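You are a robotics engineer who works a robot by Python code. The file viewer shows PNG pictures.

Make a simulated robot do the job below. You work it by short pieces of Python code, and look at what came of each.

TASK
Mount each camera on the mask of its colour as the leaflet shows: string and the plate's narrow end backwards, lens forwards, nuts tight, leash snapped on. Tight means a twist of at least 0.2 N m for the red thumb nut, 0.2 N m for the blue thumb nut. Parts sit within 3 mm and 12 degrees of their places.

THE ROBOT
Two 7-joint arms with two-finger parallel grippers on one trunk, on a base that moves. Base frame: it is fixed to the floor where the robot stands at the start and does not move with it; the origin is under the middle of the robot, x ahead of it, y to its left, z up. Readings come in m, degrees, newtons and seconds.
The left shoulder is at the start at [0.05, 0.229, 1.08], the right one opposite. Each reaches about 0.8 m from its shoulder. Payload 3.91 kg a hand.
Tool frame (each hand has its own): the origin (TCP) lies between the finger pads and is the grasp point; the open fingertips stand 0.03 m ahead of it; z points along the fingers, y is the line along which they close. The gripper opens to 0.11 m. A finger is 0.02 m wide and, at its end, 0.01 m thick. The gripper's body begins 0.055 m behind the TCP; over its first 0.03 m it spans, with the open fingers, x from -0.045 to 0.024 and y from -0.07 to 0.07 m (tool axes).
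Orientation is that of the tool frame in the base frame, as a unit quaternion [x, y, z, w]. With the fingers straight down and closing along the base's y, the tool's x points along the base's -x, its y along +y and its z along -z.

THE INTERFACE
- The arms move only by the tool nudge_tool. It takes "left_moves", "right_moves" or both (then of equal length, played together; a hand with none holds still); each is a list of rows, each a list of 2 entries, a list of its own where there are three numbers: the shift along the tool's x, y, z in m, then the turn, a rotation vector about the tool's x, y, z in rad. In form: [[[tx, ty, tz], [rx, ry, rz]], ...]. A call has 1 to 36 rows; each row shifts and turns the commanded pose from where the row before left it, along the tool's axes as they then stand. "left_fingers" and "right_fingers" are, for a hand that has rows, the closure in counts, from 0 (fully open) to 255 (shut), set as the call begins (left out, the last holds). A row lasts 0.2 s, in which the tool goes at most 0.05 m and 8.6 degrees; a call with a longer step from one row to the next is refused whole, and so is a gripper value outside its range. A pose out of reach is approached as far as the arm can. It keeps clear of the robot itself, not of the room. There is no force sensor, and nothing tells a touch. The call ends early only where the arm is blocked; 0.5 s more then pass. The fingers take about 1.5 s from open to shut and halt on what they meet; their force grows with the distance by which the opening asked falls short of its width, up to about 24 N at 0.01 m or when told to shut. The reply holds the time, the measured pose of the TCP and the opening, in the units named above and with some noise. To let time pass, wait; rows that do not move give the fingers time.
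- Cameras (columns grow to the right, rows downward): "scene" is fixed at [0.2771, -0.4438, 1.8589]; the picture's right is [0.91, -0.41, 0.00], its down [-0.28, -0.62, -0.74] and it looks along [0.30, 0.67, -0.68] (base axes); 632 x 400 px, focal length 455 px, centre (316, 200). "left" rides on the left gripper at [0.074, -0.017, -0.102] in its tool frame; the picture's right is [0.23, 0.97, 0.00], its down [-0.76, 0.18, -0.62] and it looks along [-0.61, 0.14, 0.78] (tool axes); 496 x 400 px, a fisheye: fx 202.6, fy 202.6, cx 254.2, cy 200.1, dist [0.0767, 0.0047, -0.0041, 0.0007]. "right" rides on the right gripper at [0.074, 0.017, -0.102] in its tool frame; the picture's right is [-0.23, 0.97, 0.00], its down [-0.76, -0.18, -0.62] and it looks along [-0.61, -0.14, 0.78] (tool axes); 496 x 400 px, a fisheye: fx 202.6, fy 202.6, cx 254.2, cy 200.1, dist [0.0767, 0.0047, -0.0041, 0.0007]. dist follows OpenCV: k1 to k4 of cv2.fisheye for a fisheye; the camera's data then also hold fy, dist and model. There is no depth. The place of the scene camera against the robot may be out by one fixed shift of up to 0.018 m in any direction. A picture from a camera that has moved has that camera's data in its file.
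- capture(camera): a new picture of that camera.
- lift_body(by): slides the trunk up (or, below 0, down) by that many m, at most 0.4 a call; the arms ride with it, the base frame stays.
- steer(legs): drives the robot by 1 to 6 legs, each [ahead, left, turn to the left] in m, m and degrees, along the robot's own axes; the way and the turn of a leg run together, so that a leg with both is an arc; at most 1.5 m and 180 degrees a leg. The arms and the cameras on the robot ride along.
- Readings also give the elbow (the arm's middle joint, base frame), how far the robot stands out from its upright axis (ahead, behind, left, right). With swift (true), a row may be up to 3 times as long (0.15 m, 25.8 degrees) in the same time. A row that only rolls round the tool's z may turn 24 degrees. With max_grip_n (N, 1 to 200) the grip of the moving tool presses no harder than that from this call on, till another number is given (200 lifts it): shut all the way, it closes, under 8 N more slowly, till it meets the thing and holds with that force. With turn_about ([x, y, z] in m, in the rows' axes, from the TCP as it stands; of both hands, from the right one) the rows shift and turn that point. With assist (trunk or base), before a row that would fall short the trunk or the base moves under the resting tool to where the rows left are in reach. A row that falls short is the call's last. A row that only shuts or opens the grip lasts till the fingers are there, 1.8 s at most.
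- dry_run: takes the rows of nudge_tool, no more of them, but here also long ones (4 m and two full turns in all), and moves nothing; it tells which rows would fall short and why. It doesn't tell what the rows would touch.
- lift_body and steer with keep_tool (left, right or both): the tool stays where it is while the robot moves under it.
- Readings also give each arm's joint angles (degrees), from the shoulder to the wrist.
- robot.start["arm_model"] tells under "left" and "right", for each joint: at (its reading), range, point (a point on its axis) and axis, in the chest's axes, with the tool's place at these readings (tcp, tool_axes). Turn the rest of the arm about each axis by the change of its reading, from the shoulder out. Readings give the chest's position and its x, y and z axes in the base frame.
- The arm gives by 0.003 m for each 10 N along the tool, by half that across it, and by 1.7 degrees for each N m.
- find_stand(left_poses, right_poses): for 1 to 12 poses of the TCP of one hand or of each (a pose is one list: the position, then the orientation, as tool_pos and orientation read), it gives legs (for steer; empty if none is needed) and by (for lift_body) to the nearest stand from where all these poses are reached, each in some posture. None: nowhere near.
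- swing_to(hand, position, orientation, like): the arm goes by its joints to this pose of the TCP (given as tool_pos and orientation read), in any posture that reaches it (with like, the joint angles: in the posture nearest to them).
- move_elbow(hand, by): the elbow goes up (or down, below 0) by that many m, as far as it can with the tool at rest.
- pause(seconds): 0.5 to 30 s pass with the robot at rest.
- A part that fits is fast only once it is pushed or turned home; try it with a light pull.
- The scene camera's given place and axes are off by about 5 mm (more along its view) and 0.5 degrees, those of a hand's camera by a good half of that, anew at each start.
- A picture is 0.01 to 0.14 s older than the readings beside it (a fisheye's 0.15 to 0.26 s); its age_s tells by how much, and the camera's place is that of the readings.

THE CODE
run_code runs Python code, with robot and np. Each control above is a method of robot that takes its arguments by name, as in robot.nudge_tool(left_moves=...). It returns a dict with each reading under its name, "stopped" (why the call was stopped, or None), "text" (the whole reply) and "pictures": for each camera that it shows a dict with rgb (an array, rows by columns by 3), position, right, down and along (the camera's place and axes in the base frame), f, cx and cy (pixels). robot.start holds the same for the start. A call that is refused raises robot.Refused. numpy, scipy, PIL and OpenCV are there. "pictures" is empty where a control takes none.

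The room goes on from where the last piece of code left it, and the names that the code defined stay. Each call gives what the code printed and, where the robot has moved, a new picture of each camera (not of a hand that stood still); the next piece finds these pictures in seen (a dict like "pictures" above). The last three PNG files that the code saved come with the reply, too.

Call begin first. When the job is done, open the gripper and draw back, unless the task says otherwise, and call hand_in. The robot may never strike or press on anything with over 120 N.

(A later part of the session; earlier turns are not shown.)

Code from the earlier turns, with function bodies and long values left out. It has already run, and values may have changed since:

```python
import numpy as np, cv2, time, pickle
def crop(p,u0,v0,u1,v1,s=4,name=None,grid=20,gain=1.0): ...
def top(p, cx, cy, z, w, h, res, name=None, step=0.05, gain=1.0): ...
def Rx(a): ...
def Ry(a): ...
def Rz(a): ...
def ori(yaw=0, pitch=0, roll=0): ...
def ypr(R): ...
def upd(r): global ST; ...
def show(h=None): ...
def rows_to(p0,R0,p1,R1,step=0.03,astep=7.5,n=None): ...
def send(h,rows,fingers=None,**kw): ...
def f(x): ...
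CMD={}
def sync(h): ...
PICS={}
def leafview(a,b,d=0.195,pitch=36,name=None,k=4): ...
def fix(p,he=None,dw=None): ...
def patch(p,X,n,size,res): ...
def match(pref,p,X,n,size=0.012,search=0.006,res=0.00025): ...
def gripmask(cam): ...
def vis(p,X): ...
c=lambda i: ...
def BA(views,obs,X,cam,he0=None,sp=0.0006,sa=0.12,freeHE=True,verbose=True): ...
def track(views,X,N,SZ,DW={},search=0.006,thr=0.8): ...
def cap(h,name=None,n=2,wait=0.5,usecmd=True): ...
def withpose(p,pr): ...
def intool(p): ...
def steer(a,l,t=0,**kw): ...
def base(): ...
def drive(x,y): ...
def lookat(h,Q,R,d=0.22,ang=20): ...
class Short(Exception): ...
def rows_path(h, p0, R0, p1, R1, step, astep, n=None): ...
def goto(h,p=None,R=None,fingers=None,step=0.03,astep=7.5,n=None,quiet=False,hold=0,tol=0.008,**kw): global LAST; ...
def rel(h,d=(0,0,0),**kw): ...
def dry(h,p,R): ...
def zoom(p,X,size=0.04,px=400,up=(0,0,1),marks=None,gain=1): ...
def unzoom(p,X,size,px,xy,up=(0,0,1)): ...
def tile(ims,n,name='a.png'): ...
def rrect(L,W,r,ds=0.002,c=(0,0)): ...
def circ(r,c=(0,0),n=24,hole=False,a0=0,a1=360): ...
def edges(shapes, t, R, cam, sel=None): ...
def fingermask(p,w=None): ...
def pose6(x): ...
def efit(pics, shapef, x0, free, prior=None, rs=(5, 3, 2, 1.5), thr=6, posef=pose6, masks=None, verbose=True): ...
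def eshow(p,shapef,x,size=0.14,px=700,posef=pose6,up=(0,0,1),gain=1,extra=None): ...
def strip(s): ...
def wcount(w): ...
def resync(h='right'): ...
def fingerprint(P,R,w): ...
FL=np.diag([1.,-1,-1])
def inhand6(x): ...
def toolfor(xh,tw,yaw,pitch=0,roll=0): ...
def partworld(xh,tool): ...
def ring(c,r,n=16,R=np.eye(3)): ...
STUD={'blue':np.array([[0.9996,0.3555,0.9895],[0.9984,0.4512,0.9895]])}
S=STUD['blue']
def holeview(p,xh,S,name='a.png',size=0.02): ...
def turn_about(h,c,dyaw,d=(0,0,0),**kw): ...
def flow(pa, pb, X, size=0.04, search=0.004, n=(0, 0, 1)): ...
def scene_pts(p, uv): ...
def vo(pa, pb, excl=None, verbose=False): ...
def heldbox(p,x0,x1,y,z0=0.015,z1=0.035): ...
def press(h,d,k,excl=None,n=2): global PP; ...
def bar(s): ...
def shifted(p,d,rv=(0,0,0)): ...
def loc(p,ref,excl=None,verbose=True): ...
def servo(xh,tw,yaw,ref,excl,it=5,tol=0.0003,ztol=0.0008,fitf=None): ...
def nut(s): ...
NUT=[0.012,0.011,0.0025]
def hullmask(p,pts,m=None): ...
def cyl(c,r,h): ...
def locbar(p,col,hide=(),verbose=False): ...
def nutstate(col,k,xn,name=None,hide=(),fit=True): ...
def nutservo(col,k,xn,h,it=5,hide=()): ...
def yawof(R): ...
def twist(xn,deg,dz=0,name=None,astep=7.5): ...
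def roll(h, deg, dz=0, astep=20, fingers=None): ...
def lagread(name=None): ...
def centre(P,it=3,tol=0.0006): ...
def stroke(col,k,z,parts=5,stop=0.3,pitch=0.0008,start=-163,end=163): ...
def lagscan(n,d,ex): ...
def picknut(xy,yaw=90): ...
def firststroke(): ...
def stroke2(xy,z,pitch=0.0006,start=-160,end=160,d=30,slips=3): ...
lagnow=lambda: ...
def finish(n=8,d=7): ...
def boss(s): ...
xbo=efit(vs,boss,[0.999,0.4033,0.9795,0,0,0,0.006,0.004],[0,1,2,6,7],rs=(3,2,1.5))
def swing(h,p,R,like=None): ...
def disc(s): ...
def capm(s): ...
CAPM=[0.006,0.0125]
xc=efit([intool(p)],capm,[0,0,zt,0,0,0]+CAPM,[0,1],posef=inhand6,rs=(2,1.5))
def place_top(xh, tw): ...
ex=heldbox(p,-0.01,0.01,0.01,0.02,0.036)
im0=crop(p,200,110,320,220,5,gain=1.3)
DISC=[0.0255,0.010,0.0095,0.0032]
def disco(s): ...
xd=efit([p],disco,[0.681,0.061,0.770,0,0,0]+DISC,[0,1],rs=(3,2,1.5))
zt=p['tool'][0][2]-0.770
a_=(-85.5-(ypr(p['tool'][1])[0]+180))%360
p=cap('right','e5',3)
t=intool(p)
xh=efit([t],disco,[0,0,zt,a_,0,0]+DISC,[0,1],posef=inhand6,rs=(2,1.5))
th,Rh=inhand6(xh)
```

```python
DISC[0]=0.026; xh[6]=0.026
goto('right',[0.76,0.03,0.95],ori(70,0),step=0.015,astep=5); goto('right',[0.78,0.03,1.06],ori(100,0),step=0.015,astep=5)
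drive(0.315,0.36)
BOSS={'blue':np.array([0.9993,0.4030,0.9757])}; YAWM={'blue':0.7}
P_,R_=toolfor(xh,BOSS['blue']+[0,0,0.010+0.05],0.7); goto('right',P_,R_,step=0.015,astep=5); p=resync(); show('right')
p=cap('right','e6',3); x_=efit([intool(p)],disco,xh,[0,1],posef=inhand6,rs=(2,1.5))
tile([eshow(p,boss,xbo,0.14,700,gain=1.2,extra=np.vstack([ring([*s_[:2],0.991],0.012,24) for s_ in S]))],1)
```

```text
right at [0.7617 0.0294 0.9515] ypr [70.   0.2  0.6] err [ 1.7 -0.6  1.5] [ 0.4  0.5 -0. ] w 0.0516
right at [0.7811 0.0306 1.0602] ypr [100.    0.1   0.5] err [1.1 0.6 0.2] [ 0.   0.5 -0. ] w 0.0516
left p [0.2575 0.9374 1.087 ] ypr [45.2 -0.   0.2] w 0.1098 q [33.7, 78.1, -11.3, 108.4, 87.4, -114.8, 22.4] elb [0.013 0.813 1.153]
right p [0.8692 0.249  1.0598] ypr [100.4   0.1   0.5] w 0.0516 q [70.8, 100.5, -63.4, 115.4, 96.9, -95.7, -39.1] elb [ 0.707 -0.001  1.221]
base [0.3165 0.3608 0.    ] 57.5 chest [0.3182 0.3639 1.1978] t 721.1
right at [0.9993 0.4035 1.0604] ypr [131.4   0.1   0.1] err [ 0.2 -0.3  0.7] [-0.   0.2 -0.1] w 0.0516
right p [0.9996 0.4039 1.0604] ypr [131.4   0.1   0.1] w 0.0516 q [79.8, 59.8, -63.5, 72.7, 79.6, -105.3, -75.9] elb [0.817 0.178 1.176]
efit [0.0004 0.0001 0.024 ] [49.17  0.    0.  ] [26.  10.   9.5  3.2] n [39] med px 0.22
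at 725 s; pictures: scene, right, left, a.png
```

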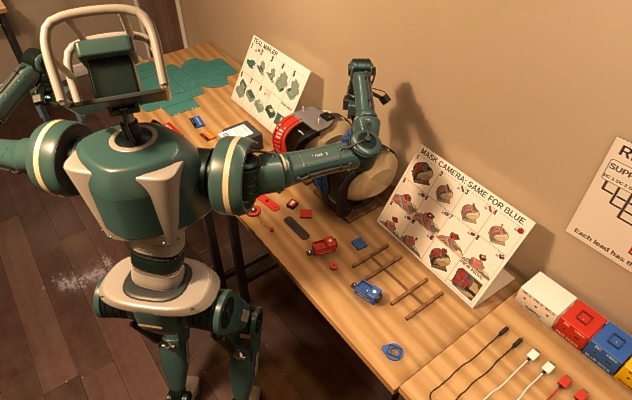

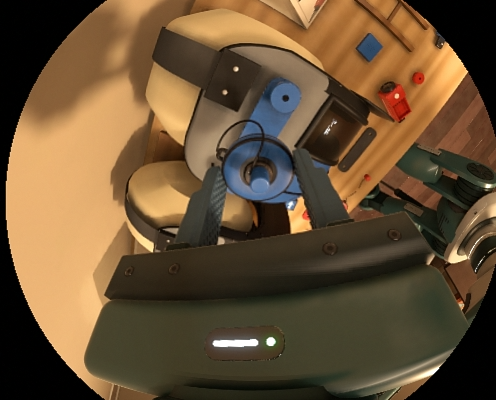

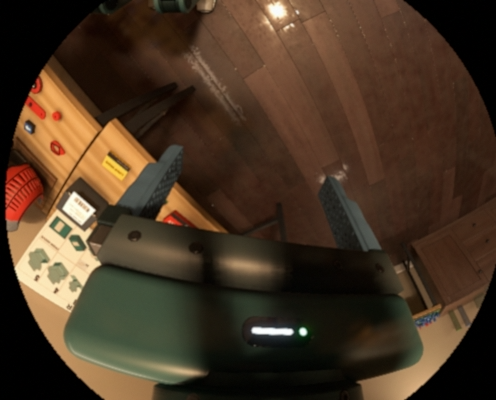

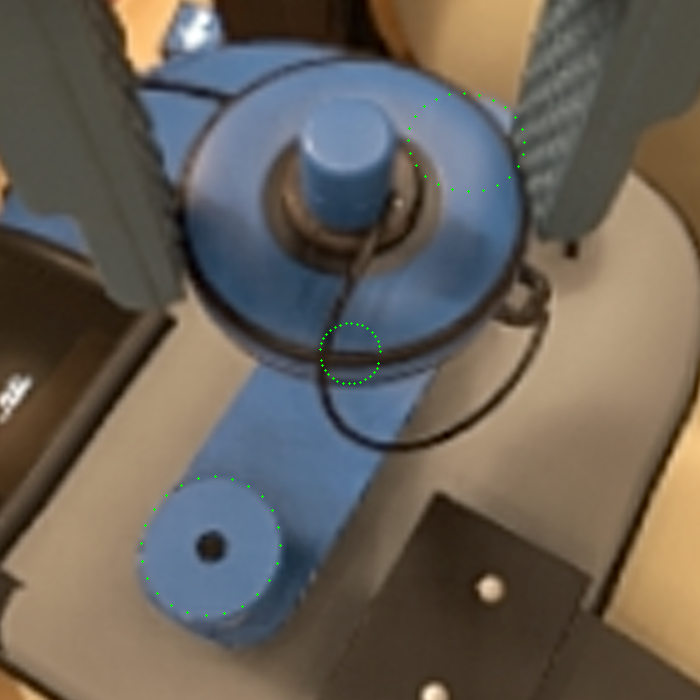

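```python
NUTZ={'blue':0.9909}
def locnut(p,col,k=0,hide=()):
    c_=np.array([*STUD[col][k][:2],NUTZ[col]])
    def nt(s): return [(*circ(s[0],n=48),None,0),(*circ(s[2],n=24,hole=True),None,0)]
    x=efit([p],nt,[*c_,0,0,0]+NUT,[0,1],rs=(3,2,1.5),masks=[hullmask(p,hide)],verbose=False)
    return shifted(p,c_-x[:3])
def state(xh,tw,yaw,locf,name=None,fitf=None,free=(0,1)):
    p=cap('right',name,2,usecmd=False); q=locf(p)
    x_=xh if fitf is None else efit([intool(p)],fitf,xh,free,posef=inhand6,rs=(3,1.5),verbose=False)
    t,R=partworld(xh,q['tool']); e=t-np.asarray(tw)
    dy=(np.degrees(np.arctan2(R[1,0],R[0,0]))-yaw+180)%360-180
    print('part - seat mm',(e*1000).round(2),'yaw %.1f'%dy,'loc-cmd',((q['tool'][0]-CMD['right'][0])*1000).round(1),'w',p['w'],'' if fitf is None else 'slip %s'%((x_[:3]-xh[:3])*1000).round(2))
    return q,e,dy
def servo2(xh,tw,yaw,h,locf,it=5,tol=0.0004):
    for i in range(it):
        q,e,dy=state(xh,tw,yaw,locf); e=np.array([0,0,h])-e
        if (np.linalg.norm(e[:2])<tol and abs(e[2])<0.001 and abs(dy)<0.6) or i==it-1: break
        c_=partworld(xh,CMD['right'])[0]
        turn_about('right',c_,-dy if abs(dy)>0.4 else 0,e*(1 if np.linalg.norm(e)>0.0012 else 0.7),quiet=True,step=0.005)
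    return q
def descend(xh,tw,yaw,locf,n,d=0.0013,fitf=None,ex=None,free=(0,1,2)):
    pa=cap('right',None,2,usecmd=False)
    for i in range(n):
        rel('right',(0,0,-d),n=2,quiet=True,tol=0.02); q,e,dy=state(xh,tw,yaw,locf,'last',fitf=fitf,free=free)
        if ex is not None:
            dp,da=vo(pa,PICS['last'],ex); print('      moved',(dp*1000).round(2),da.round(2)); pa=PICS['last']
    return q
xh[:2]=[0.0005,0.0001]
seat=BOSS['blue']+[0,0,0.010]; lf=lambda p:locnut(p,'blue',0)
q=servo2(xh,seat,0.7,0.006,lf,6)
ex=heldbox(q,-0.028,0.05,0.036,0.005,0.036)
q=descend(xh,seat,0.7,lf,4,fitf=disco,ex=ex)
```

```text
part - seat mm [-0.34  1.31 50.7 ] yaw -0.2 loc-cmd [-0.3  0.5 -0.1] w 0.0516 
part - seat mm [-2.65 -1.32  5.02] yaw -0.2 loc-cmd [-2.9 -0.8 -1. ] w 0.0516 
part - seat mm [0.83 0.04 6.15] yaw -0.1 loc-cmd [-2.1 -0.8 -0.9] w 0.0516 
part - seat mm [ 0.81 -0.2   6.15] yaw -0.1 loc-cmd [-1.6 -1.  -0.8] w 0.0516 
part - seat mm [0.2  0.37 6.46] yaw -0.1 loc-cmd [-1.6 -0.6 -0.4] w 0.0516 
part - seat mm [0.21 0.38 6.51] yaw -0.1 loc-cmd [-1.5 -0.3  0. ] w 0.0516 
part - seat mm [-0.43 -0.54  5.26] yaw -0.1 loc-cmd [-2.1 -1.2  0.1] w 0.0516 slip [-2.9   0.41  4.33]
      moved [-0.48 -0.92 -0.89] [0.05 0.05 0.02]
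part - seat mm [0.44 0.71 4.4 ] yaw -0.1 loc-cmd [-1.2  0.   0.5] w 0.0516 slip [-2.87  0.48  4.3 ]
      moved [ 0.76  1.22 -1.04] [-0.04 -0.03  0.02]
part - seat mm [0.48 0.02 2.33] yaw -0.1 loc-cmd [-1.2 -0.7 -0.3] w 0.0516 slip [-3.22  0.59  4.89]
      moved [ 0.02 -0.62 -2.26] [0.08 0.07 0.07]
part - seat mm [-0.08  0.03  0.68] yaw -0.1 loc-cmd [-1.8 -0.6 -0.6] w 0.0516 slip [-3.34  0.5   5.04]
      moved [-0.34  0.13 -1.23] [-0.26 -0.07 -0.05]
at 739 s; pictures: scene, right
```

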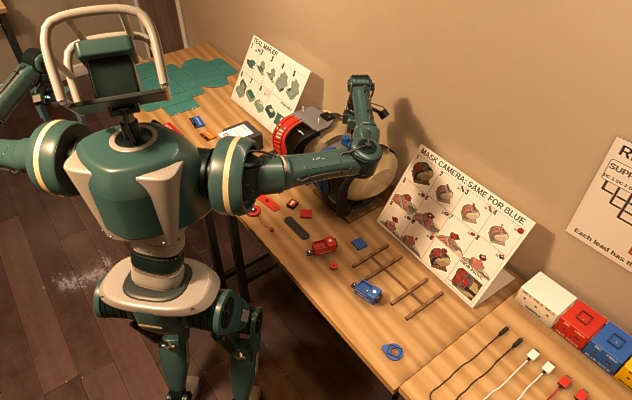

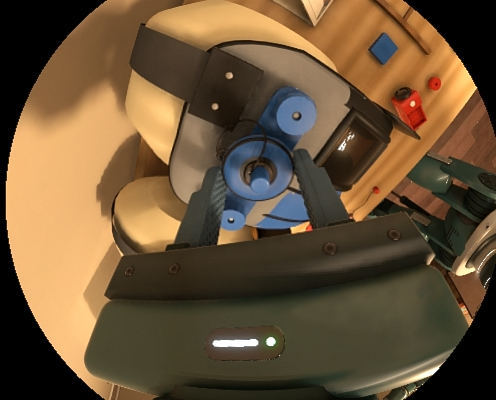

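```python
q=descend(xh,seat,0.7,lf,5,fitf=disco,ex=ex,free=(1,2))
```

```text
part - seat mm [ 0.68 -0.79  1.45] yaw -0.2 loc-cmd [-1.1 -1.4  1.5] w 0.0516 slip [ 0.   -0.23  0.13]
      moved [ 0.35 -0.68 -0.23] [ 0.12 -0.05  0.01]
part - seat mm [ 0.64 -0.78  1.48] yaw -0.2 loc-cmd [-1.1 -1.4  2.8] w 0.0516 slip [ 0.   -0.24  0.12]
      moved [-0.04 -0.04 -0.02] [ 0.06 -0.08 -0.01]
part - seat mm [ 0.64 -0.79  1.46] yaw -0.2 loc-cmd [-1.1 -1.4  4.1] w 0.0516 slip [ 0.   -0.29  0.08]
      moved [0.07 0.07 0.04] [-0.08  0.09  0.01]
part - seat mm [ 0.7  -0.78  1.44] yaw -0.2 loc-cmd [-1.  -1.4  5.3] w 0.0516 slip [ 0.   -0.16  0.13]
      moved [ 0.07 -0.03  0.03] [0.07 0.1  0.01]
part - seat mm [ 0.53 -0.77  1.29] yaw -0.1 loc-cmd [-1.2 -1.5  6.5] w 0.0516 slip [ 0.   -0.29  0.08]
      moved [ 0.09 -0.11  0.1 ] [ 0.21  0.04 -0.  ]
at 744 s; pictures: scene
```

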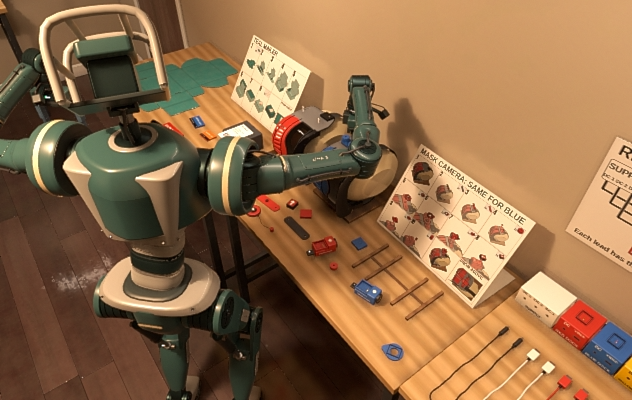

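```python
rel('right',(0,0,0.006),n=4)
p=press('right',(0,0,0.0012),3,ex)
```

```text
right at [0.9996 0.4037 1.0114] ypr [131.4  -0.    0.1] err [-1.1 -0.4  0.9] [-0.1 -0.   0.1] w 0.0516
step 0 moved mm [ 0.05  0.04 -0.02] turn [-0.05  0.04  0.01] total [ 0.05  0.04 -0.02] read [0.9999 0.403  1.0111] read-cmd [-0.9 -1.1 -0.6] w 0.0516
step 1 moved mm [ 0.09 -0.05  0.1 ] turn [0.08 0.13 0.03] total [ 0.14 -0.    0.08] read [0.9999 0.403  1.0111] read-cmd [-0.9 -1.1 -1.8] w 0.0516
step 2 moved mm [ 0.07 -0.01  0.04] turn [0.01 0.11 0.02] total [ 0.21 -0.01  0.12] read [0.9994 0.4032 1.0107] read-cmd [-1.3 -0.9 -3.4] w 0.0516
at 749 s; pictures: scene
```

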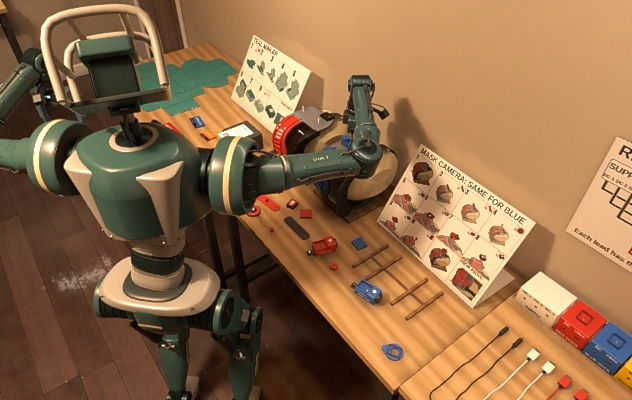

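```python
rel('right',(0,0,-0.003)); goto('right',fingers=wcount(0.062),hold=4)
rel('right',(0,0,0.04),step=0.008); resync()
vs=[]
for t_,R_ in (([1.0,0.40,1.05],ori(135,0)),([0.999,0.40,1.05],ori(45,0)),([0.995,0.39,1.05],ori(-50,0)),([0.955,0.39,1.035],ori(0,40))):
    goto('right',t_,R_,fingers=0,quiet=True); vs.append(cap('right','dd%d'%len(vs),3))
def disct(s): return [(*circ(0.013,n=40),None,0)]
x_=efit(vs[:3],disco,[*seat,0,0,0]+DISC,[0,1,2],rs=(3,2,1.5))
xcap=efit(vs,capm,[*seat[:2],seat[2]+0.0165,0,0,0]+CAPM,[0,1,2],rs=(4,3,2,1.5))
tile([eshow(q,disco,x_,0.09,450,gain=1.2,extra=ring(xcap[:3],0.006)) for q in vs],4)
```

```text
right at [0.9996 0.4037 1.0114] ypr [131.4   0.1  -0.1] err [-1.1 -0.4  0.3] [ 0.2 -0.   0.1] w 0.0516
right at [1.0003 0.4037 1.0112] ypr [131.4   0.1   0. ] err [-0.5 -0.4  0.1] [0.1 0.  0.1] w 0.0616
right at [1.0011 0.4028 1.0526] ypr [131.4   0.1  -0.1] err [ 0.3 -1.3  1.5] [ 0.2 -0.   0.1] w 0.0616
efit [0.9998 0.4031 0.9827] [0. 0. 0.] [26.  10.   9.5  3.2] n [45, 55, 55] med px 0.46
efit [0.9993 0.4014 1.003 ] [0. 0. 0.] [ 6.  12.5] n [28, 27, 27, 25] med px 0.34
at 764 s; pictures: scene, right, a.png
```

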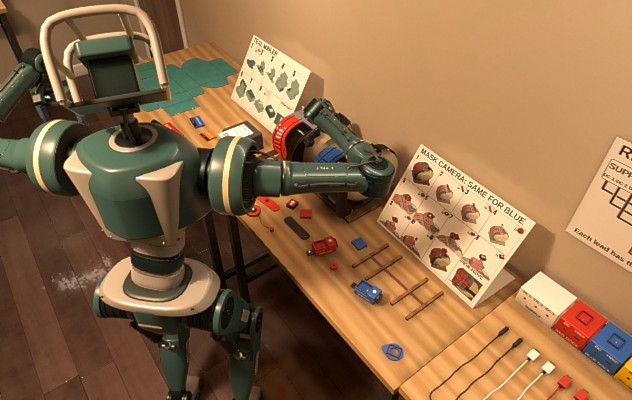

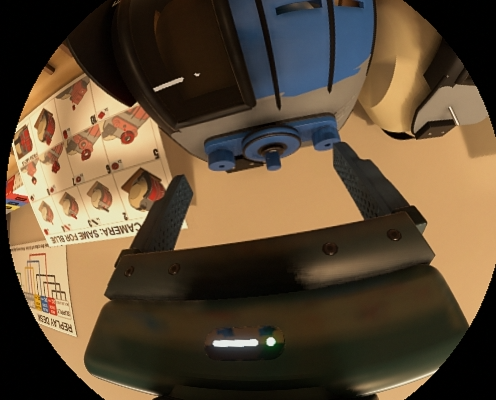

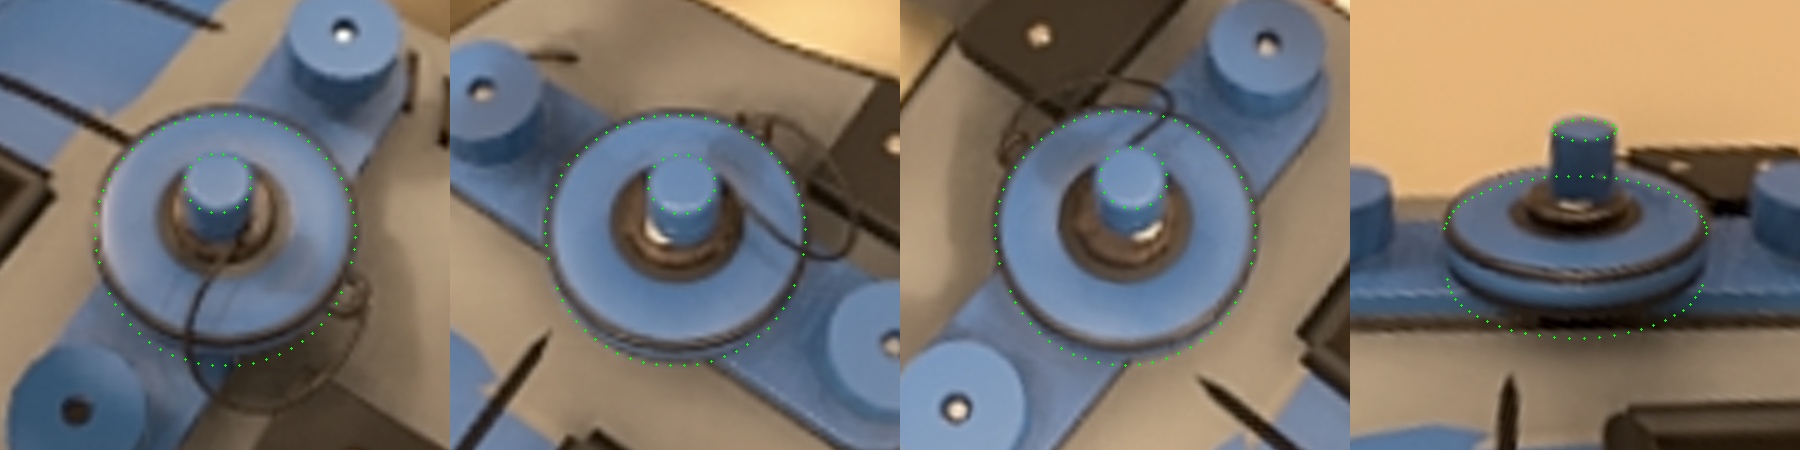

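```python
xring=efit(vs[:3],disct,[*seat,0,0,0],[0,1,2],rs=(2,1.5))
def grabcap(top_,yaw,locf=None,depth=0.0078,force=12):
    top_=np.asarray(top_,float)
    goto('right',top_+[0,0,0.045],ori(yaw,0),fingers=wcount(0.028),hold=2); resync()
    goto('right',top_+[0,0,0.03-depth],step=0.006,quiet=True)
    for i in range(3):
        p=cap('right',None,2,usecmd=False); x_=efit([p],capm,[*top_,0,0,0]+CAPM,[0,1],rs=(3,2,1.5),verbose=False)
        e=x_[:3]+[0,0,0.03-depth]-p['tool'][0]; print('cap - tcp',(e*1000).round(2))
        if (np.linalg.norm(e[:2])<0.0008 and abs(e[2])<0.0012) or i==2: break
        rel('right',e*0.8,quiet=True)
    zt=p['tool'][0][2]-top_[2]
    goto('right',fingers=wcount(0.016),hold=3,quiet=True); goto('right',fingers=255,hold=6,max_grip_n=force,quiet=True)
    rel('right',(0,0,0.01),step=0.004); p=cap('right',None,3)
    xc=efit([intool(p)],capm,[0,0,zt,0,0,0]+CAPM,[0,1],posef=inhand6,rs=(2,1.5))
    return xc,p
goto('right',[0.985,0.40,1.06],ori(0,10))
xc,p=grabcap(xcap[:3],0)
goto('right',place_top(xc,[*S[0][:2],0.9909+0.0127+0.009]),step=0.008); p=resync()
goto('right',place_top(xc,[*S[0][:2],0.9909+0.0127+0.003]),step=0.003); p=cap('right',None,2,usecmd=False); print(partworld(xc,p['tool'])[0])
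crop(p,200,110,380,220,5,'a.png',gain=1.2)
```

```text
efit [0.9995 0.403  0.9858] [0. 0. 0.] [] n [40, 40, 36] med px 0.44
right at [0.9855 0.4002 1.0583] ypr [0.1 9.9 0.2] err [ 0.5  0.2 -1.7] [0.2 0.1 0.2] w 0.11
right at [0.9995 0.4025 1.0464] ypr [-0.  -0.1 -0.1] err [ 0.2  1.1 -1.6] [-0.1  0.1 -0. ] w 0.0275
cap - tcp [-0.53  1.09 -1.34]
cap - tcp [-0.52  1.14 -0.01]
cap - tcp [ 0.02 -0.28 -0.57]
right at [0.9989 0.4017 1.0351] ypr [-0.  -0.1 -0.1] err [ 0.4 -1.5  1. ] [0. 0. 0.] w 0.012
efit [-0.0003 -0.0003  0.0228] [0. 0. 0.] [ 6.  12.5] n [9] med px 0.14
right at [0.9996 0.3564 1.0374] ypr [-0.  -0.1  0. ] err [0.2 0.6 2. ] [0.1 0.  0. ] w 0.012
right at [0.9993 0.3551 1.0273] ypr [-0.  -0.1 -0.1] err [-0.1 -0.7 -2.1] [ 0. -0. -0.] w 0.012
[0.9999 0.3553 1.0049]
at 778 s; pictures: scene, right, a.png
```

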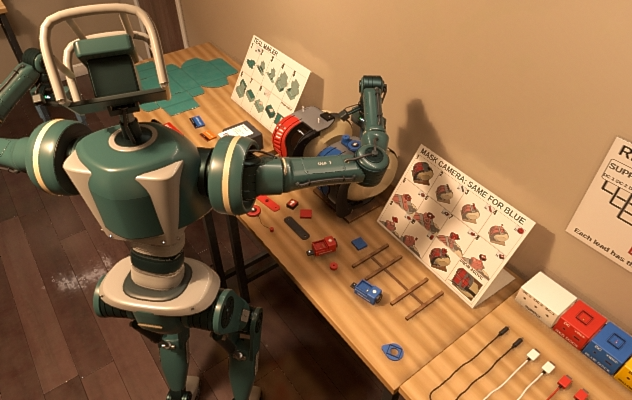

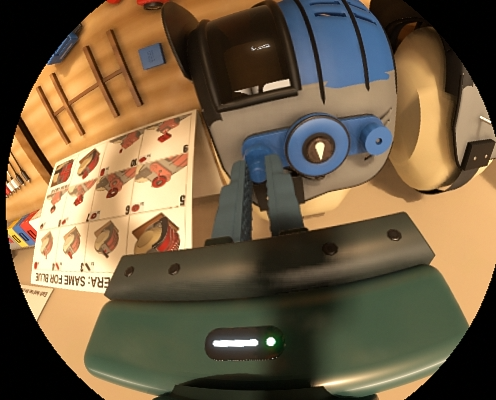

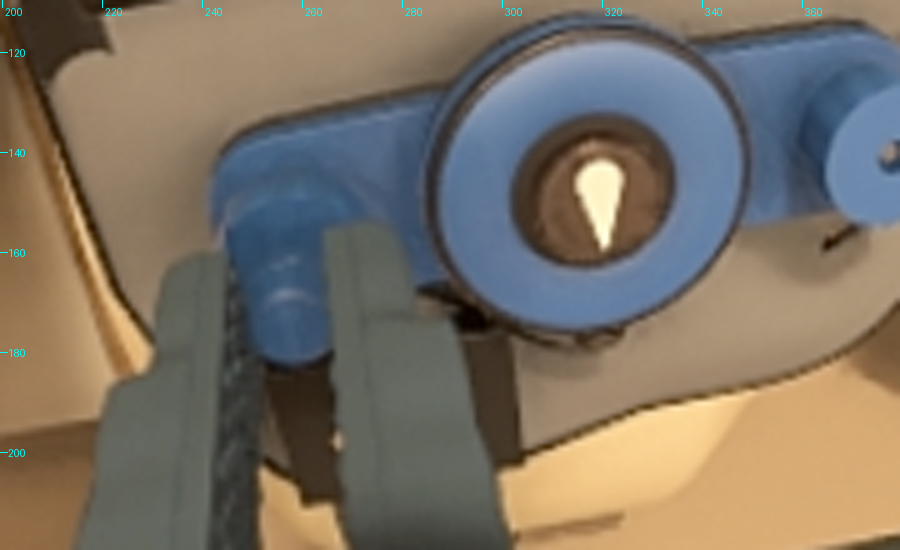

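```python
ex=heldbox(p,-0.01,0.01,0.01,0.02,0.036)
p=press('right',(0,0,-0.001),2,ex)
goto('right',fingers=wcount(0.022),hold=4); rel('right',(0,0,0.03),step=0.006)
goto('right',[1.03,0.39,1.055],ori(0,0),fingers=wcount(0.08)); p=cap('right','dd5',3)
xcap=efit([p],capm,[*S[0][:2],1.0036,0,0,0]+CAPM,[0,1],rs=(4,3,2,1.5))
top(p,1.005,0.40,0.9895,0.15,0.10,0.00015,'a.png',step=0.01,gain=1.2)
```

```text
step 0 moved mm [ 0.05 -0.03 -1.08] turn [0.01 0.04 0.  ] total [ 0.05 -0.03 -1.08] read [0.9995 0.3543 1.0282] read-cmd [ 0.2 -1.5 -0.2] w 0.012
step 1 moved mm [-0.86  0.67 -0.57] turn [0.03 0.01 0.01] total [-0.81  0.63 -1.64] read [0.9991 0.3554 1.0277] read-cmd [-0.3 -0.5  0.3] w 0.012
right at [0.9993 0.3543 1.0273] ypr [-0.  -0.1 -0.1] err [-0.  -1.5 -0.1] [ 0. -0. -0.] w 0.0219
right at [0.999 0.354 1.057] ypr [-0.  -0.1  0. ] err [-0.3 -1.8 -0.4] [ 0.1 -0.  -0. ] w 0.0219
right at [1.0302 0.3889 1.0528] ypr [-0.1  0.3 -0. ] err [ 0.2 -1.1 -2.2] [-0.  -0.3 -0.1] w 0.0799
efit [0.9996 0.3555 1.0036] [0. 0. 0.] [ 6.  12.5] n [28] med px 0.17
at 785 s; pictures: scene, right, a.png
```

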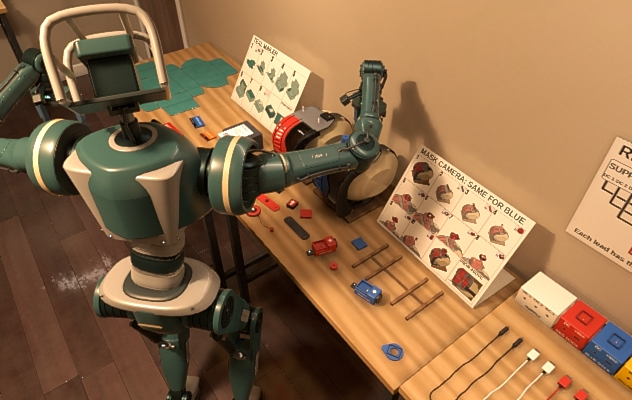

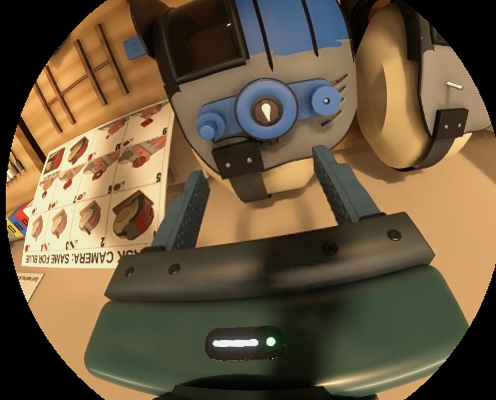

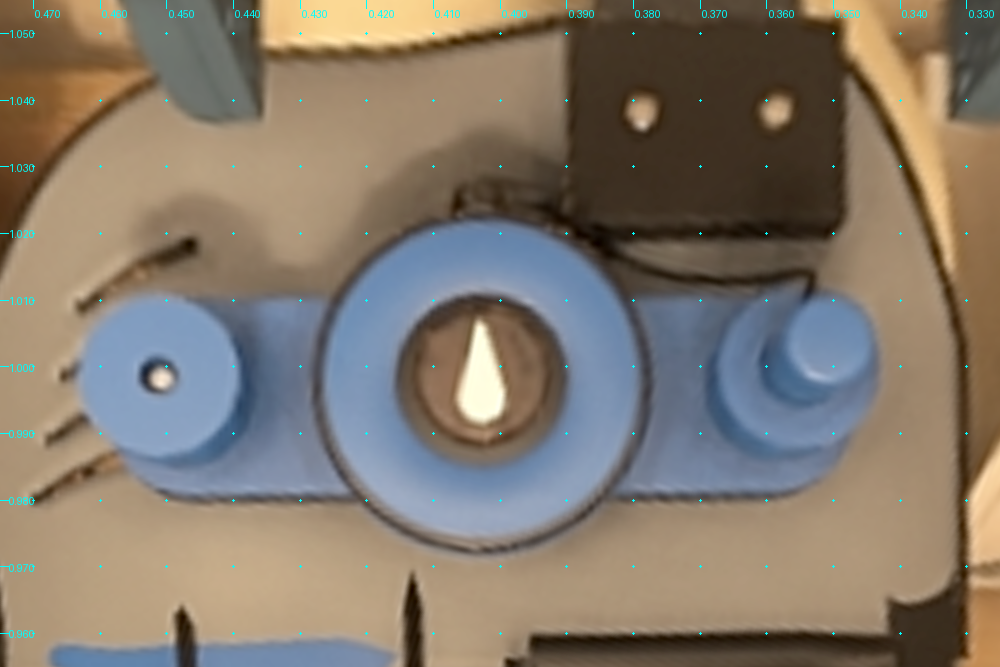

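```python
goto('right',[0.86,0.25,1.07],ori(0,0)); drive(0.23,0.06)
goto('right',[0.73,-0.135,0.90],ori(0,0)); resync()
for nm,t_,R_ in (('p0',[0.725,-0.14,0.83],ori(0,0)),('p1',[0.70,-0.12,0.83],ori(90,0)),('p2',[0.685,-0.135,0.83],ori(170,0))):
    goto('right',t_,R_,quiet=True); cap('right',nm,3); print(ST['right_joint angles'])
def tear(R,r,d,n=40):
    a=np.degrees(np.arccos((R-r)/d)); P1,N1=circ(R,n=n,a0=a,a1=360-a); P2,N2=circ(r,(d,0),10,a0=-a,a1=a)
    out=[(P1,N1),(P2,N2)]
    for s in (1,-1):
        nn=np.array([np.cos(np.radians(a)),s*np.sin(np.radians(a))]); u=((np.arange(8)+.5)/8)[:,None]
        out.append(((1-u)*nn*R+u*(nn*r+[d,0]),np.tile(nn,(8,1))))
    return np.vstack([o[0] for o in out]),np.vstack([o[1] for o in out])
def plate(s): return [(*tear(s[0],s[1],s[2]),-s[3],0),(*circ(s[4],n=30,hole=True),-s[3],0)]
vs=[PICS[k] for k in ('p0','p1','p2','d5','d3')]
xpl=efit(vs,plate,[0.7015,-0.135,0.765,118,0,0,0.0235,0.008,0.026,0.005,0.0105],[0,1,2,3,6,7,8,9,10],rs=(5,3,2,1.5))
tile([eshow(q,plate,xpl,0.08,400,gain=1.2) for q in vs]+[top(vs[0],0.7015,-0.135,0.767,0.08,0.08,0.0002,step=0.01,gain=1.2)],3)
```

```text
right at [0.8583 0.2499 1.0675] ypr [-0.1  0.6  0.1] err [-1.7 -0.1 -2.5] [ 0.1 -0.6 -0.1] w 0.0799
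left p [0.1712 0.6315 1.0877] ypr [45.1 -0.1  0.1] w 0.1098 q [34.1, 78.5, -12.0, 108.4, 87.7, -114.3, 22.5] elb [-0.072  0.507  1.154]
right p [ 0.7726 -0.0555  1.0665] ypr [-0.   0.4  0.1] w 0.0799 q [63.4, 102.7, -56.0, 118.0, 98.4, -94.1, 62.5] elb [ 0.615 -0.312  1.231]
base [0.2304 0.057  0.    ] 57.5 chest [0.2317 0.0595 1.1979] t 790.2
right at [ 0.7309 -0.1358  0.9019] ypr [-0.   0.2 -0. ] err [ 0.9 -0.8  1.9] [-0.  -0.2 -0. ] w 0.0799
[49.7, 104.6, -96.7, 116.6, 75.8, -45.0, 62.4]
[45.2, 103.3, -93.8, 121.9, 69.7, -45.1, -18.3]
[36.2, 106.2, -89.3, 124.3, 67.7, -40.8, -96.3]
code83:7: RuntimeWarning: invalid value encountered in arccos
  a=np.degrees(np.arccos((R-r)/d)); P1,N1=circ(R,n=n,a0=a,a1=360-a); P2,N2=circ(r,(d,0),10,a0=-a,a1=a)
efit [ 0.7008 -0.1365  0.7652] [119.15   0.     0.  ] [23.82  7.67 26.85  5.25 11.1 ] n [89, 94, 96, 96, 93] med px 0.32
at 801 s; pictures: scene, right, left, a.png
```

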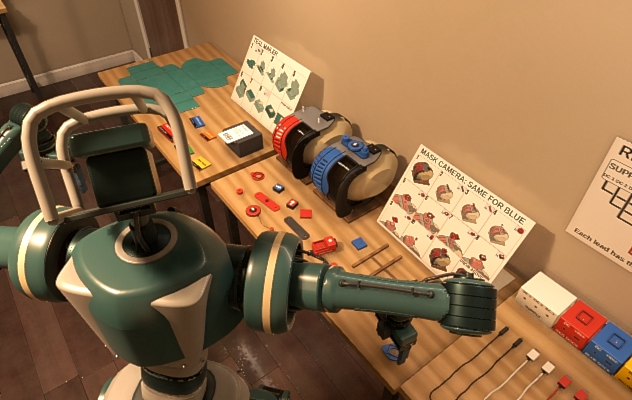

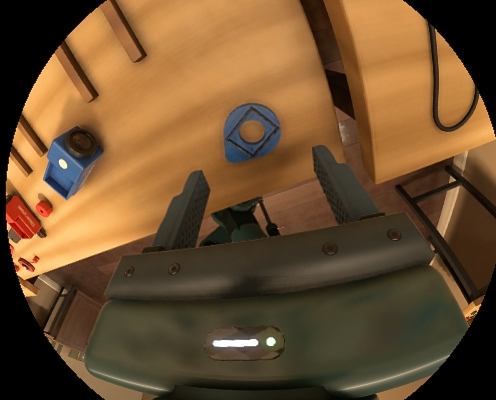

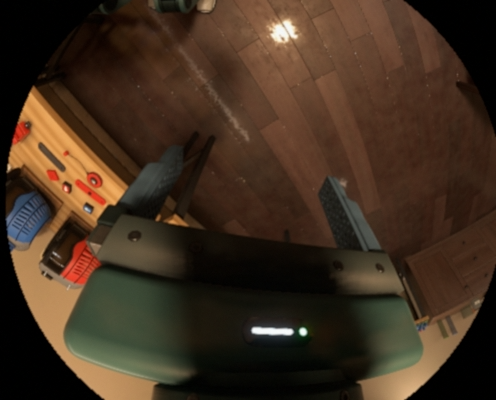

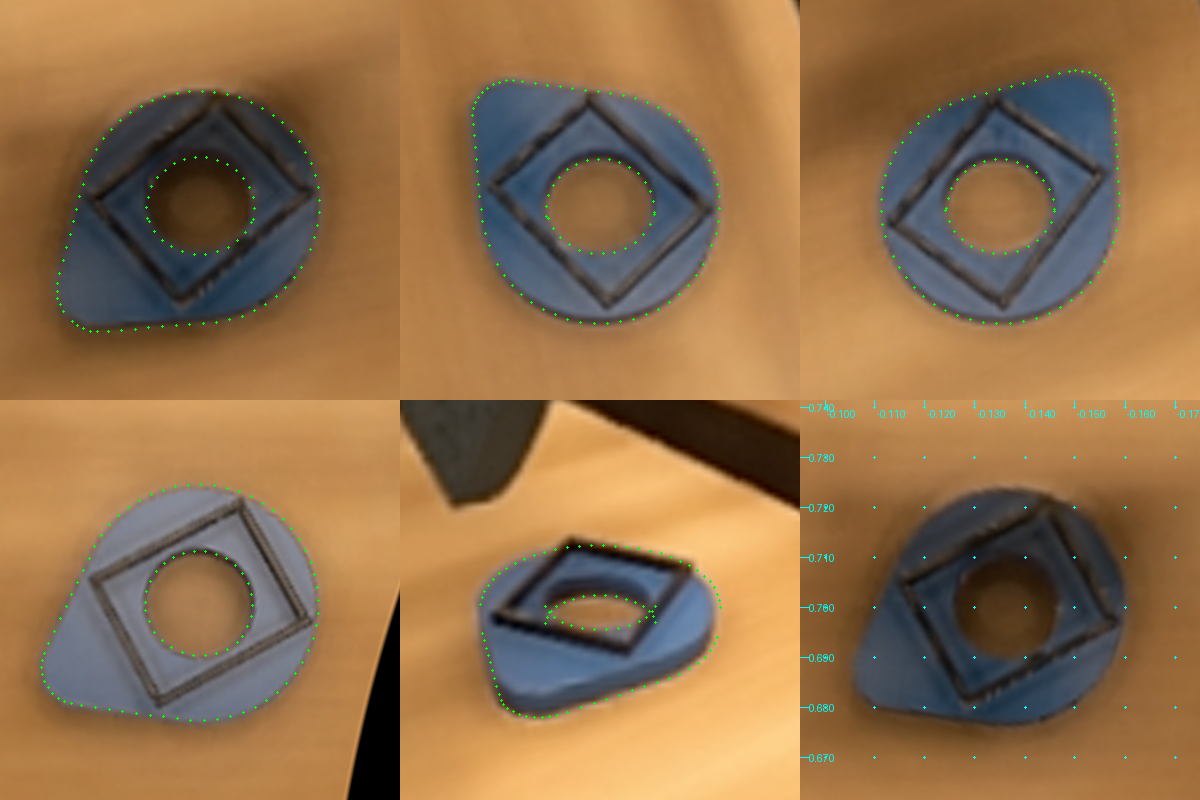

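```python
PLATE=[0.0238,0.0077,0.02685,0.005,0.011]
def approach(fitf,x0,yawoff,off,opening,tipz,free=(0,1,3),pre=0.02,tol=0.0007):
    # yawoff: tool yaw minus part yaw; off: grip point in the part's frame; tipz: fingertip height
    x_=np.array(x0,float)
    def tgt(x_,dz=0): 
        c_=x_[:3]+Rz(x_[3])@np.array([*off,0]); return np.array([c_[0],c_[1],tipz+0.03+dz]),ori(x_[3]+yawoff,0)
    goto('right',*tgt(x_,pre+0.015),fingers=wcount(opening),hold=2); resync()
    p=cap('right',None,2); x_=efit([p],fitf,x_,free,rs=(4,3,2,1.5))
    goto('right',*tgt(x_,0.004),step=0.008,quiet=True)
    for i in range(4):
        p=cap('right',None,2,usecmd=False); x_=efit([p],fitf,x_,free,rs=(3,2,1.5),verbose=False)
        e=tgt(x_)[0]-p['tool'][0]; print('grip point - tcp',(e*1000).round(2),'yaw err %.1f'%((x_[3]+yawoff-ypr(p['tool'][1])[0]+180)%360-180))
        if (np.linalg.norm(e[:2])<tol and abs(e[2])<0.0007) or i==3: break
        rel('right',e*(0.9 if i==0 else 0.7),quiet=True,n=2)
    t,R=pose6(x_); th=p['tool'][1].T@(t-p['tool'][0]); Rh=FL@p['tool'][1].T@R
    return np.r_[th,np.degrees(np.arctan2(Rh[1,0],Rh[0,0])),0,0,x_[6:]],p
def shut(w,force=200):
    goto('right',fingers=wcount(w+0.004),hold=3,quiet=True,max_grip_n=force); goto('right',fingers=wcount(w-0.002),hold=2,quiet=True); goto('right',fingers=255,hold=4,quiet=True); print('opening',ST['right_width'])
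xh,p=approach(plate,list(xpl[:6])+PLATE,-37,(0,0),0.06,0.7613); print(xh[:6])
shut(0.048); rel('right',(0,0,0.03),step=0.006); p=cap('right','p3',3); t=intool(p)
xh=efit([t],plate,xh,[0,1,3],posef=inhand6,rs=(3,2,1.5))
x_=efit([t],plate,xh,[0,1,2,3,4,5],posef=inhand6,rs=(2,1.5))
tile([eshow(t,plate,xh,0.09,600,posef=inhand6,up=(0,0,-1),gain=1.3)],1)
```

```text
right at [ 0.6995 -0.1352  0.826 ] ypr [82.   0.2  0.3] err [-1.2  1.3 -0.3] [ 0.2  0.3 -0.2] w 0.0597
efit [ 0.7008 -0.1361  0.7652] [119.01   0.     0.  ] [23.8   7.7  26.85  5.   11.  ] n [95] med px 0.11
grip point - tcp [-0.29 -0.34 -3.84] yaw err -1.0
grip point - tcp [-0.57  1.12  0.09] yaw err -0.8
grip point - tcp [ 0.68  0.28 -0.31] yaw err -0.7
grip point - tcp [-0.21 -1.44  1.22] yaw err -1.1
[   0.0014    0.        0.0249 -144.1295    0.        0.    ]
opening 0.0468
right at [ 0.6996 -0.1364  0.8221] ypr [81.7 -0.2 -0.2] err [-1.  -1.   0.4] [-0.2 -0.1 -0.3] w 0.0468
efit [0.0007 0.0002 0.0249] [-142.15    0.      0.  ] [23.8   7.7  26.85  5.   11.  ] n [68] med px 0.16
efit [-0.0002 -0.0001  0.0267] [-142.68   -0.87   -0.8 ] [23.8   7.7  26.85  5.   11.  ] n [69] med px 0.14
at 815 s; pictures: scene, right, a.png
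```

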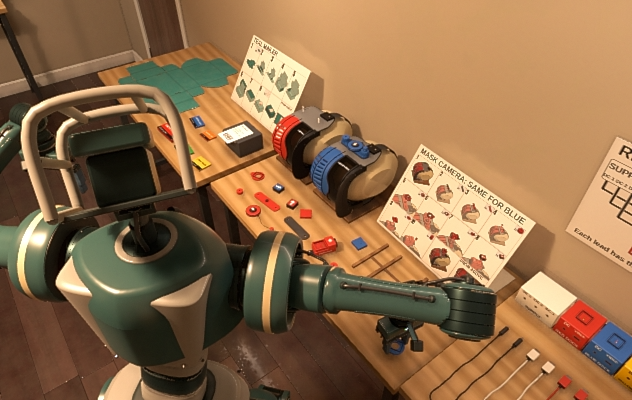

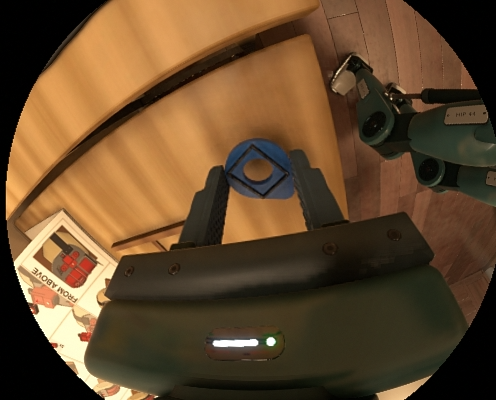

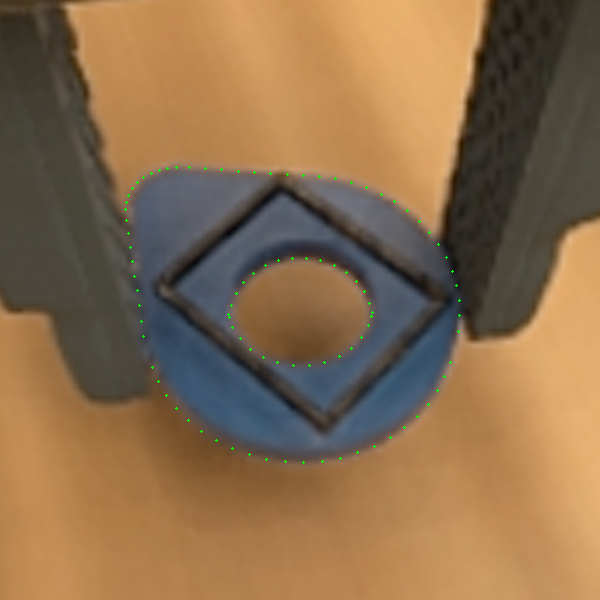

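```python
xh[2]=0.0254; xh=efit([t],plate,xh,[0,1,3],posef=inhand6,rs=(2,1.5))
goto('right',[0.76,-0.10,0.95],ori(40,0)); goto('right',[0.78,-0.06,1.06],ori(0,0)); drive(0.315,0.36)
seat=np.array([0.9994,0.4030,0.9912])
P_,R_=toolfor(xh,seat+[0,0,0.04],0.7); goto('right',P_,R_); resync(); show('right')
lf=lambda p:locnut(p,'blue',1)
q=servo2(xh,seat,0.7,0.006,lf,6)
tile([zoom(q,seat,0.14,700,gain=1.2,marks=np.vstack([ring([*S[1][:2],0.9909],0.012,24),ring([*seat[:2],0.9897],0.0095,24)]))],1)
```

```text
efit [0.0004 0.0001 0.0254] [-142.72    0.      0.  ] [23.8   7.7  26.85  5.   11.  ] n [69] med px 0.13
right at [ 0.76   -0.1001  0.9501] ypr [39.8 -0.1 -0.2] err [ 0.  -0.1  0.1] [-0.2 -0.1 -0.2] w 0.0468
right at [ 0.7796 -0.0595  1.0592] ypr [-0.5  0.1 -0.2] err [-0.4  0.5 -0.8] [-0.2 -0.1 -0.5] w 0.0468
left p [0.2497 0.934  1.0882] ypr [45.3 -0.   0. ] w 0.1098 q [34.2, 78.5, -12.1, 108.3, 87.7, -114.4, 22.5] elb [0.004 0.811 1.152]
right p [0.8599 0.2477 1.0597] ypr [ 0.1 -0.  -0.2] w 0.0468 q [61.3, 102.4, -55.7, 116.4, 97.8, -93.0, 61.2] elb [ 0.7   -0.006  1.234]
base [0.3129 0.3656 0.    ] 57.5 chest [0.311  0.3619 1.1973] t 821.6
right at [0.9999 0.4013 1.056 ] ypr [-36.5   0.3   0.2] err [ 0.2 -1.4 -0.6] [-0.  -0.4  0. ] w 0.0468
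right p [0.9999 0.4012 1.0559] ypr [-36.5   0.3   0.2] w 0.0468 q [73.9, 58.1, -53.9, 71.2, 73.8, -107.8, 89.6] elb [0.811 0.184 1.158]
part - seat mm [ 0.35 -3.06 38.62] yaw 0.0 loc-cmd [ 0.3 -0.8  0. ] w 0.0468 
part - seat mm [-0.41  0.09  7.05] yaw 0.0 loc-cmd [-0.1 -0.7  1.1] w 0.0468 
part - seat mm [-0.37  0.13  7.15] yaw 0.0 loc-cmd [-0.4 -0.6  1.9] w 0.0468 
part - seat mm [ 0.15 -0.    4.84] yaw 0.1 loc-cmd [-0.2 -0.5  0.7] w 0.0468 
part - seat mm [0.17 0.   4.94] yaw 0.1 loc-cmd [-0.1 -0.5  0. ] w 0.0468 
part - seat mm [-0.04  0.03  6.43] yaw 0.0 loc-cmd [-0.2 -0.5  0.8] w 0.0468
at 831 s; pictures: scene, right, left, a.png
```

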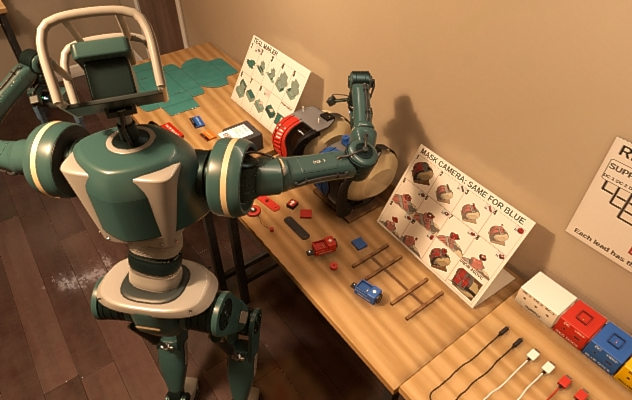

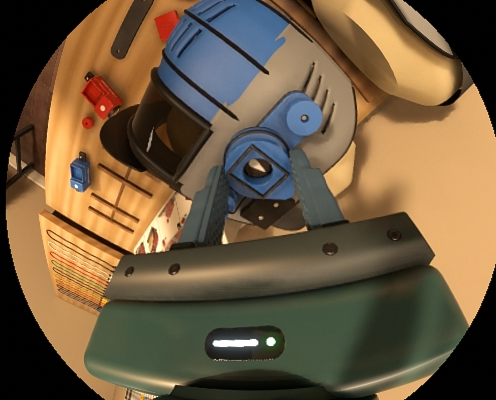

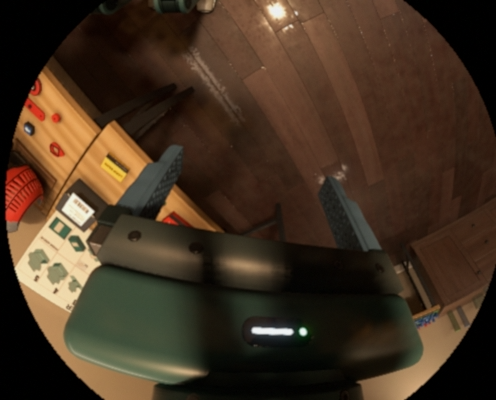

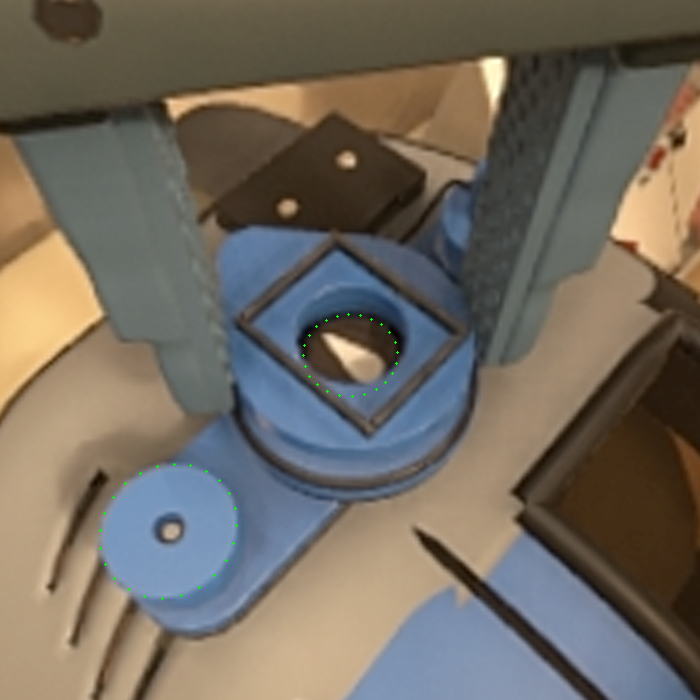

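```python
ex=heldbox(q,-0.032,0.026,0.028,0.022,0.032)
q=descend(xh,seat,0.7,lf,8,d=0.0014,fitf=plate,ex=ex,free=(1,2))
```

```text
part - seat mm [ 0.54 -0.45  5.85] yaw 0.1 loc-cmd [ 0.4 -1.   1.6] w 0.0468 slip [ 0.   -0.18 -0.24]
      moved [ 0.77 -0.58 -1.03] [0.01 0.01 0.03]
part - seat mm [ 0.38 -0.4   3.74] yaw 0.1 loc-cmd [ 0.2 -0.9  0.9] w 0.0468 slip [ 0.   -0.24 -0.15]
      moved [-0.23  0.01 -2.02] [-0.01 -0.06 -0.04]
part - seat mm [ 0.37 -0.38  2.25] yaw 0.1 loc-cmd [ 0.2 -0.9  0.8] w 0.0468 slip [ 0.   -0.26 -0.1 ]
      moved [-0.14  0.08 -0.91] [0.04 0.1  0.08]
part - seat mm [-0.07 -0.3   1.7 ] yaw 0.0 loc-cmd [-0.2 -0.8  1.6] w 0.0468 slip [ 0.   -0.24 -0.16]
      moved [ 0.   -0.01 -1.33] [0.04 0.06 0.02]
part - seat mm [ 0.11 -0.38  0.2 ] yaw 0.0 loc-cmd [-0.  -0.9  1.5] w 0.0468 slip [ 0.   -0.24 -0.19]
      moved [ 0.   -0.03 -0.84] [0.02 0.08 0.05]
part - seat mm [-0.33  0.1   0.2 ] yaw 0.0 loc-cmd [-0.5 -0.4  2.9] w 0.0468 slip [ 0.   -0.26 -0.28]
      moved [-0.44  0.46 -0.01] [-0.05 -0.03  0.01]
part - seat mm [-0.33  0.09  0.18] yaw 0.1 loc-cmd [-0.5 -0.4  4.3] w 0.0468 slip [ 0.   -0.3  -0.23]
      moved [ 0.02 -0.02 -0.01] [0.02 0.02 0.02]
part - seat mm [-0.16  0.08 -0.09] yaw 0.1 loc-cmd [-0.3 -0.4  5.4] w 0.0468 slip [ 0.   -0.24 -0.25]
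      moved [ 0.08 -0.03 -0.03] [ 0.1  -0.01  0.05]
at 840 s; pictures: scene, right
```

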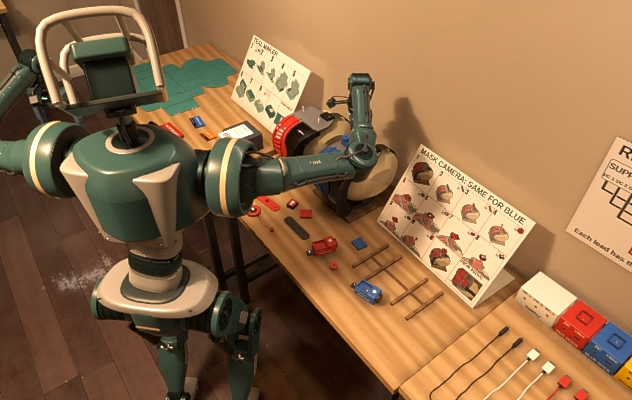

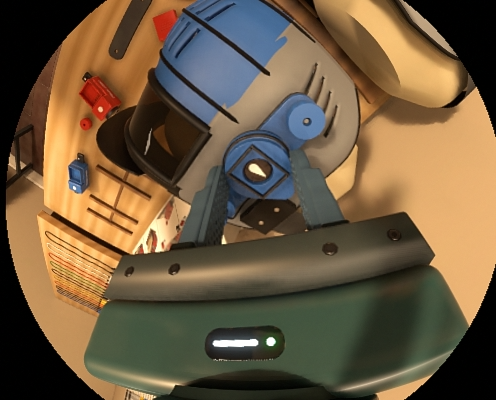

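```python
rel('right',(0,0,0.004),n=4)
p=press('right',(0,0,0.0012),3,ex); x_=efit([intool(p)],plate,xh,[1,2],posef=inhand6,rs=(2,1.5))
```

```text
right at [0.9999 0.403  1.0162] ypr [-36.5   0.2   0.2] err [ 0.2 -0.2  1.1] [ 0.   0.1 -0. ] w 0.0468
step 0 moved mm [-0.03 -0.    0.01] turn [-0.04 -0.05 -0.05] total [-0.03 -0.    0.01] read [1.0002 0.4029 1.0165] read-cmd [ 0.5 -0.3  0.3] w 0.0468
step 1 moved mm [-0.02  0.01  0.01] turn [-0.04  0.   -0.02] total [-0.05  0.01  0.02] read [0.9991 0.4032 1.0163] read-cmd [-0.5 -0.1 -1.2] w 0.0468
step 2 moved mm [-0.01 -0.   -0.01] turn [-0.03 -0.   -0.03] total [-0.07  0.    0.01] read [0.9992 0.4031 1.0163] read-cmd [-0.5 -0.1 -2.4] w 0.0468
efit [ 0.0004 -0.0002  0.0251] [-142.72    0.      0.  ] [23.8   7.7  26.85  5.   11.  ] n [64] med px 0.26
at 845 s; pictures: scene
```

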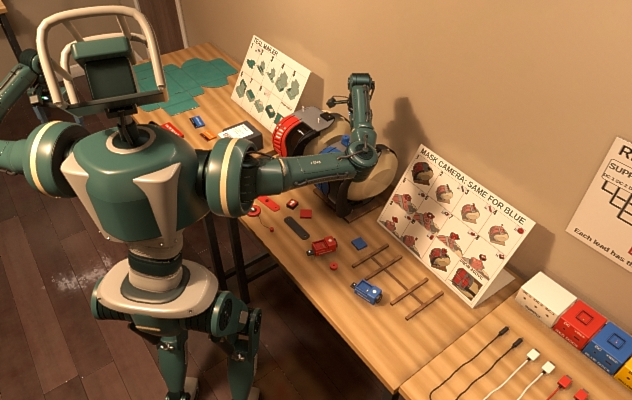

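```python
rel('right',(0,0,-0.003),quiet=True); goto('right',fingers=wcount(0.055),hold=4,quiet=True)
rel('right',(0,0,0.04),step=0.008,quiet=True); resync()
vs=[]
for t_,R_ in (([1.0,0.40,1.055],ori(-60,0)),([1.02,0.39,1.055],ori(0,0)),([1.0,0.41,1.055],ori(90,0)),([0.99,0.41,1.055],ori(170,0))):
    goto('right',t_,R_,fingers=wcount(0.09),quiet=True); vs.append(cap('right','pp%d'%len(vs),3))
def frame(s):
    P,N=rrect(s[0],s[1],0.0,(10,8,0)); P2,N2=rrect(s[0]-2*s[2],s[1]-2*s[2],0.0,(10,8,0))
    return [(P,N,-s[3],0),(P2,-N2,-s[3],0)]
xf=efit(vs,frame,[0.9994,0.403,0.9932,0.7,0,0,0.0345,0.0285,0.0016,0.002],[0,1,2,3,6,7,8],rs=(1.5,1.2,1))
xhole=efit(vs,lambda s:[(*circ(s[0],n=30,hole=True),None,0)],[0.9994,0.403,0.9912,0,0,0,0.011],[0,1,2,6],rs=(2,1.5))
tile([eshow(q,frame,xf,0.07,450,gain=1.2) for q in vs],4)
top(vs[1],1.005,0.40,0.992,0.15,0.10,0.00015,'b.png',step=0.01,gain=1.2)
```

```text
efit [0.9998 0.4032 0.9934] [0.19 0.   0.  ] [35.02 29.09  2.05  2.  ] n [70, 69, 67, 71] med px 0.24
efit [0.9995 0.4031 0.9908] [0. 0. 0.] [10.93] n [30, 30, 30, 30] med px 0.15
at 859 s; pictures: scene, right, a.png, b.png
```

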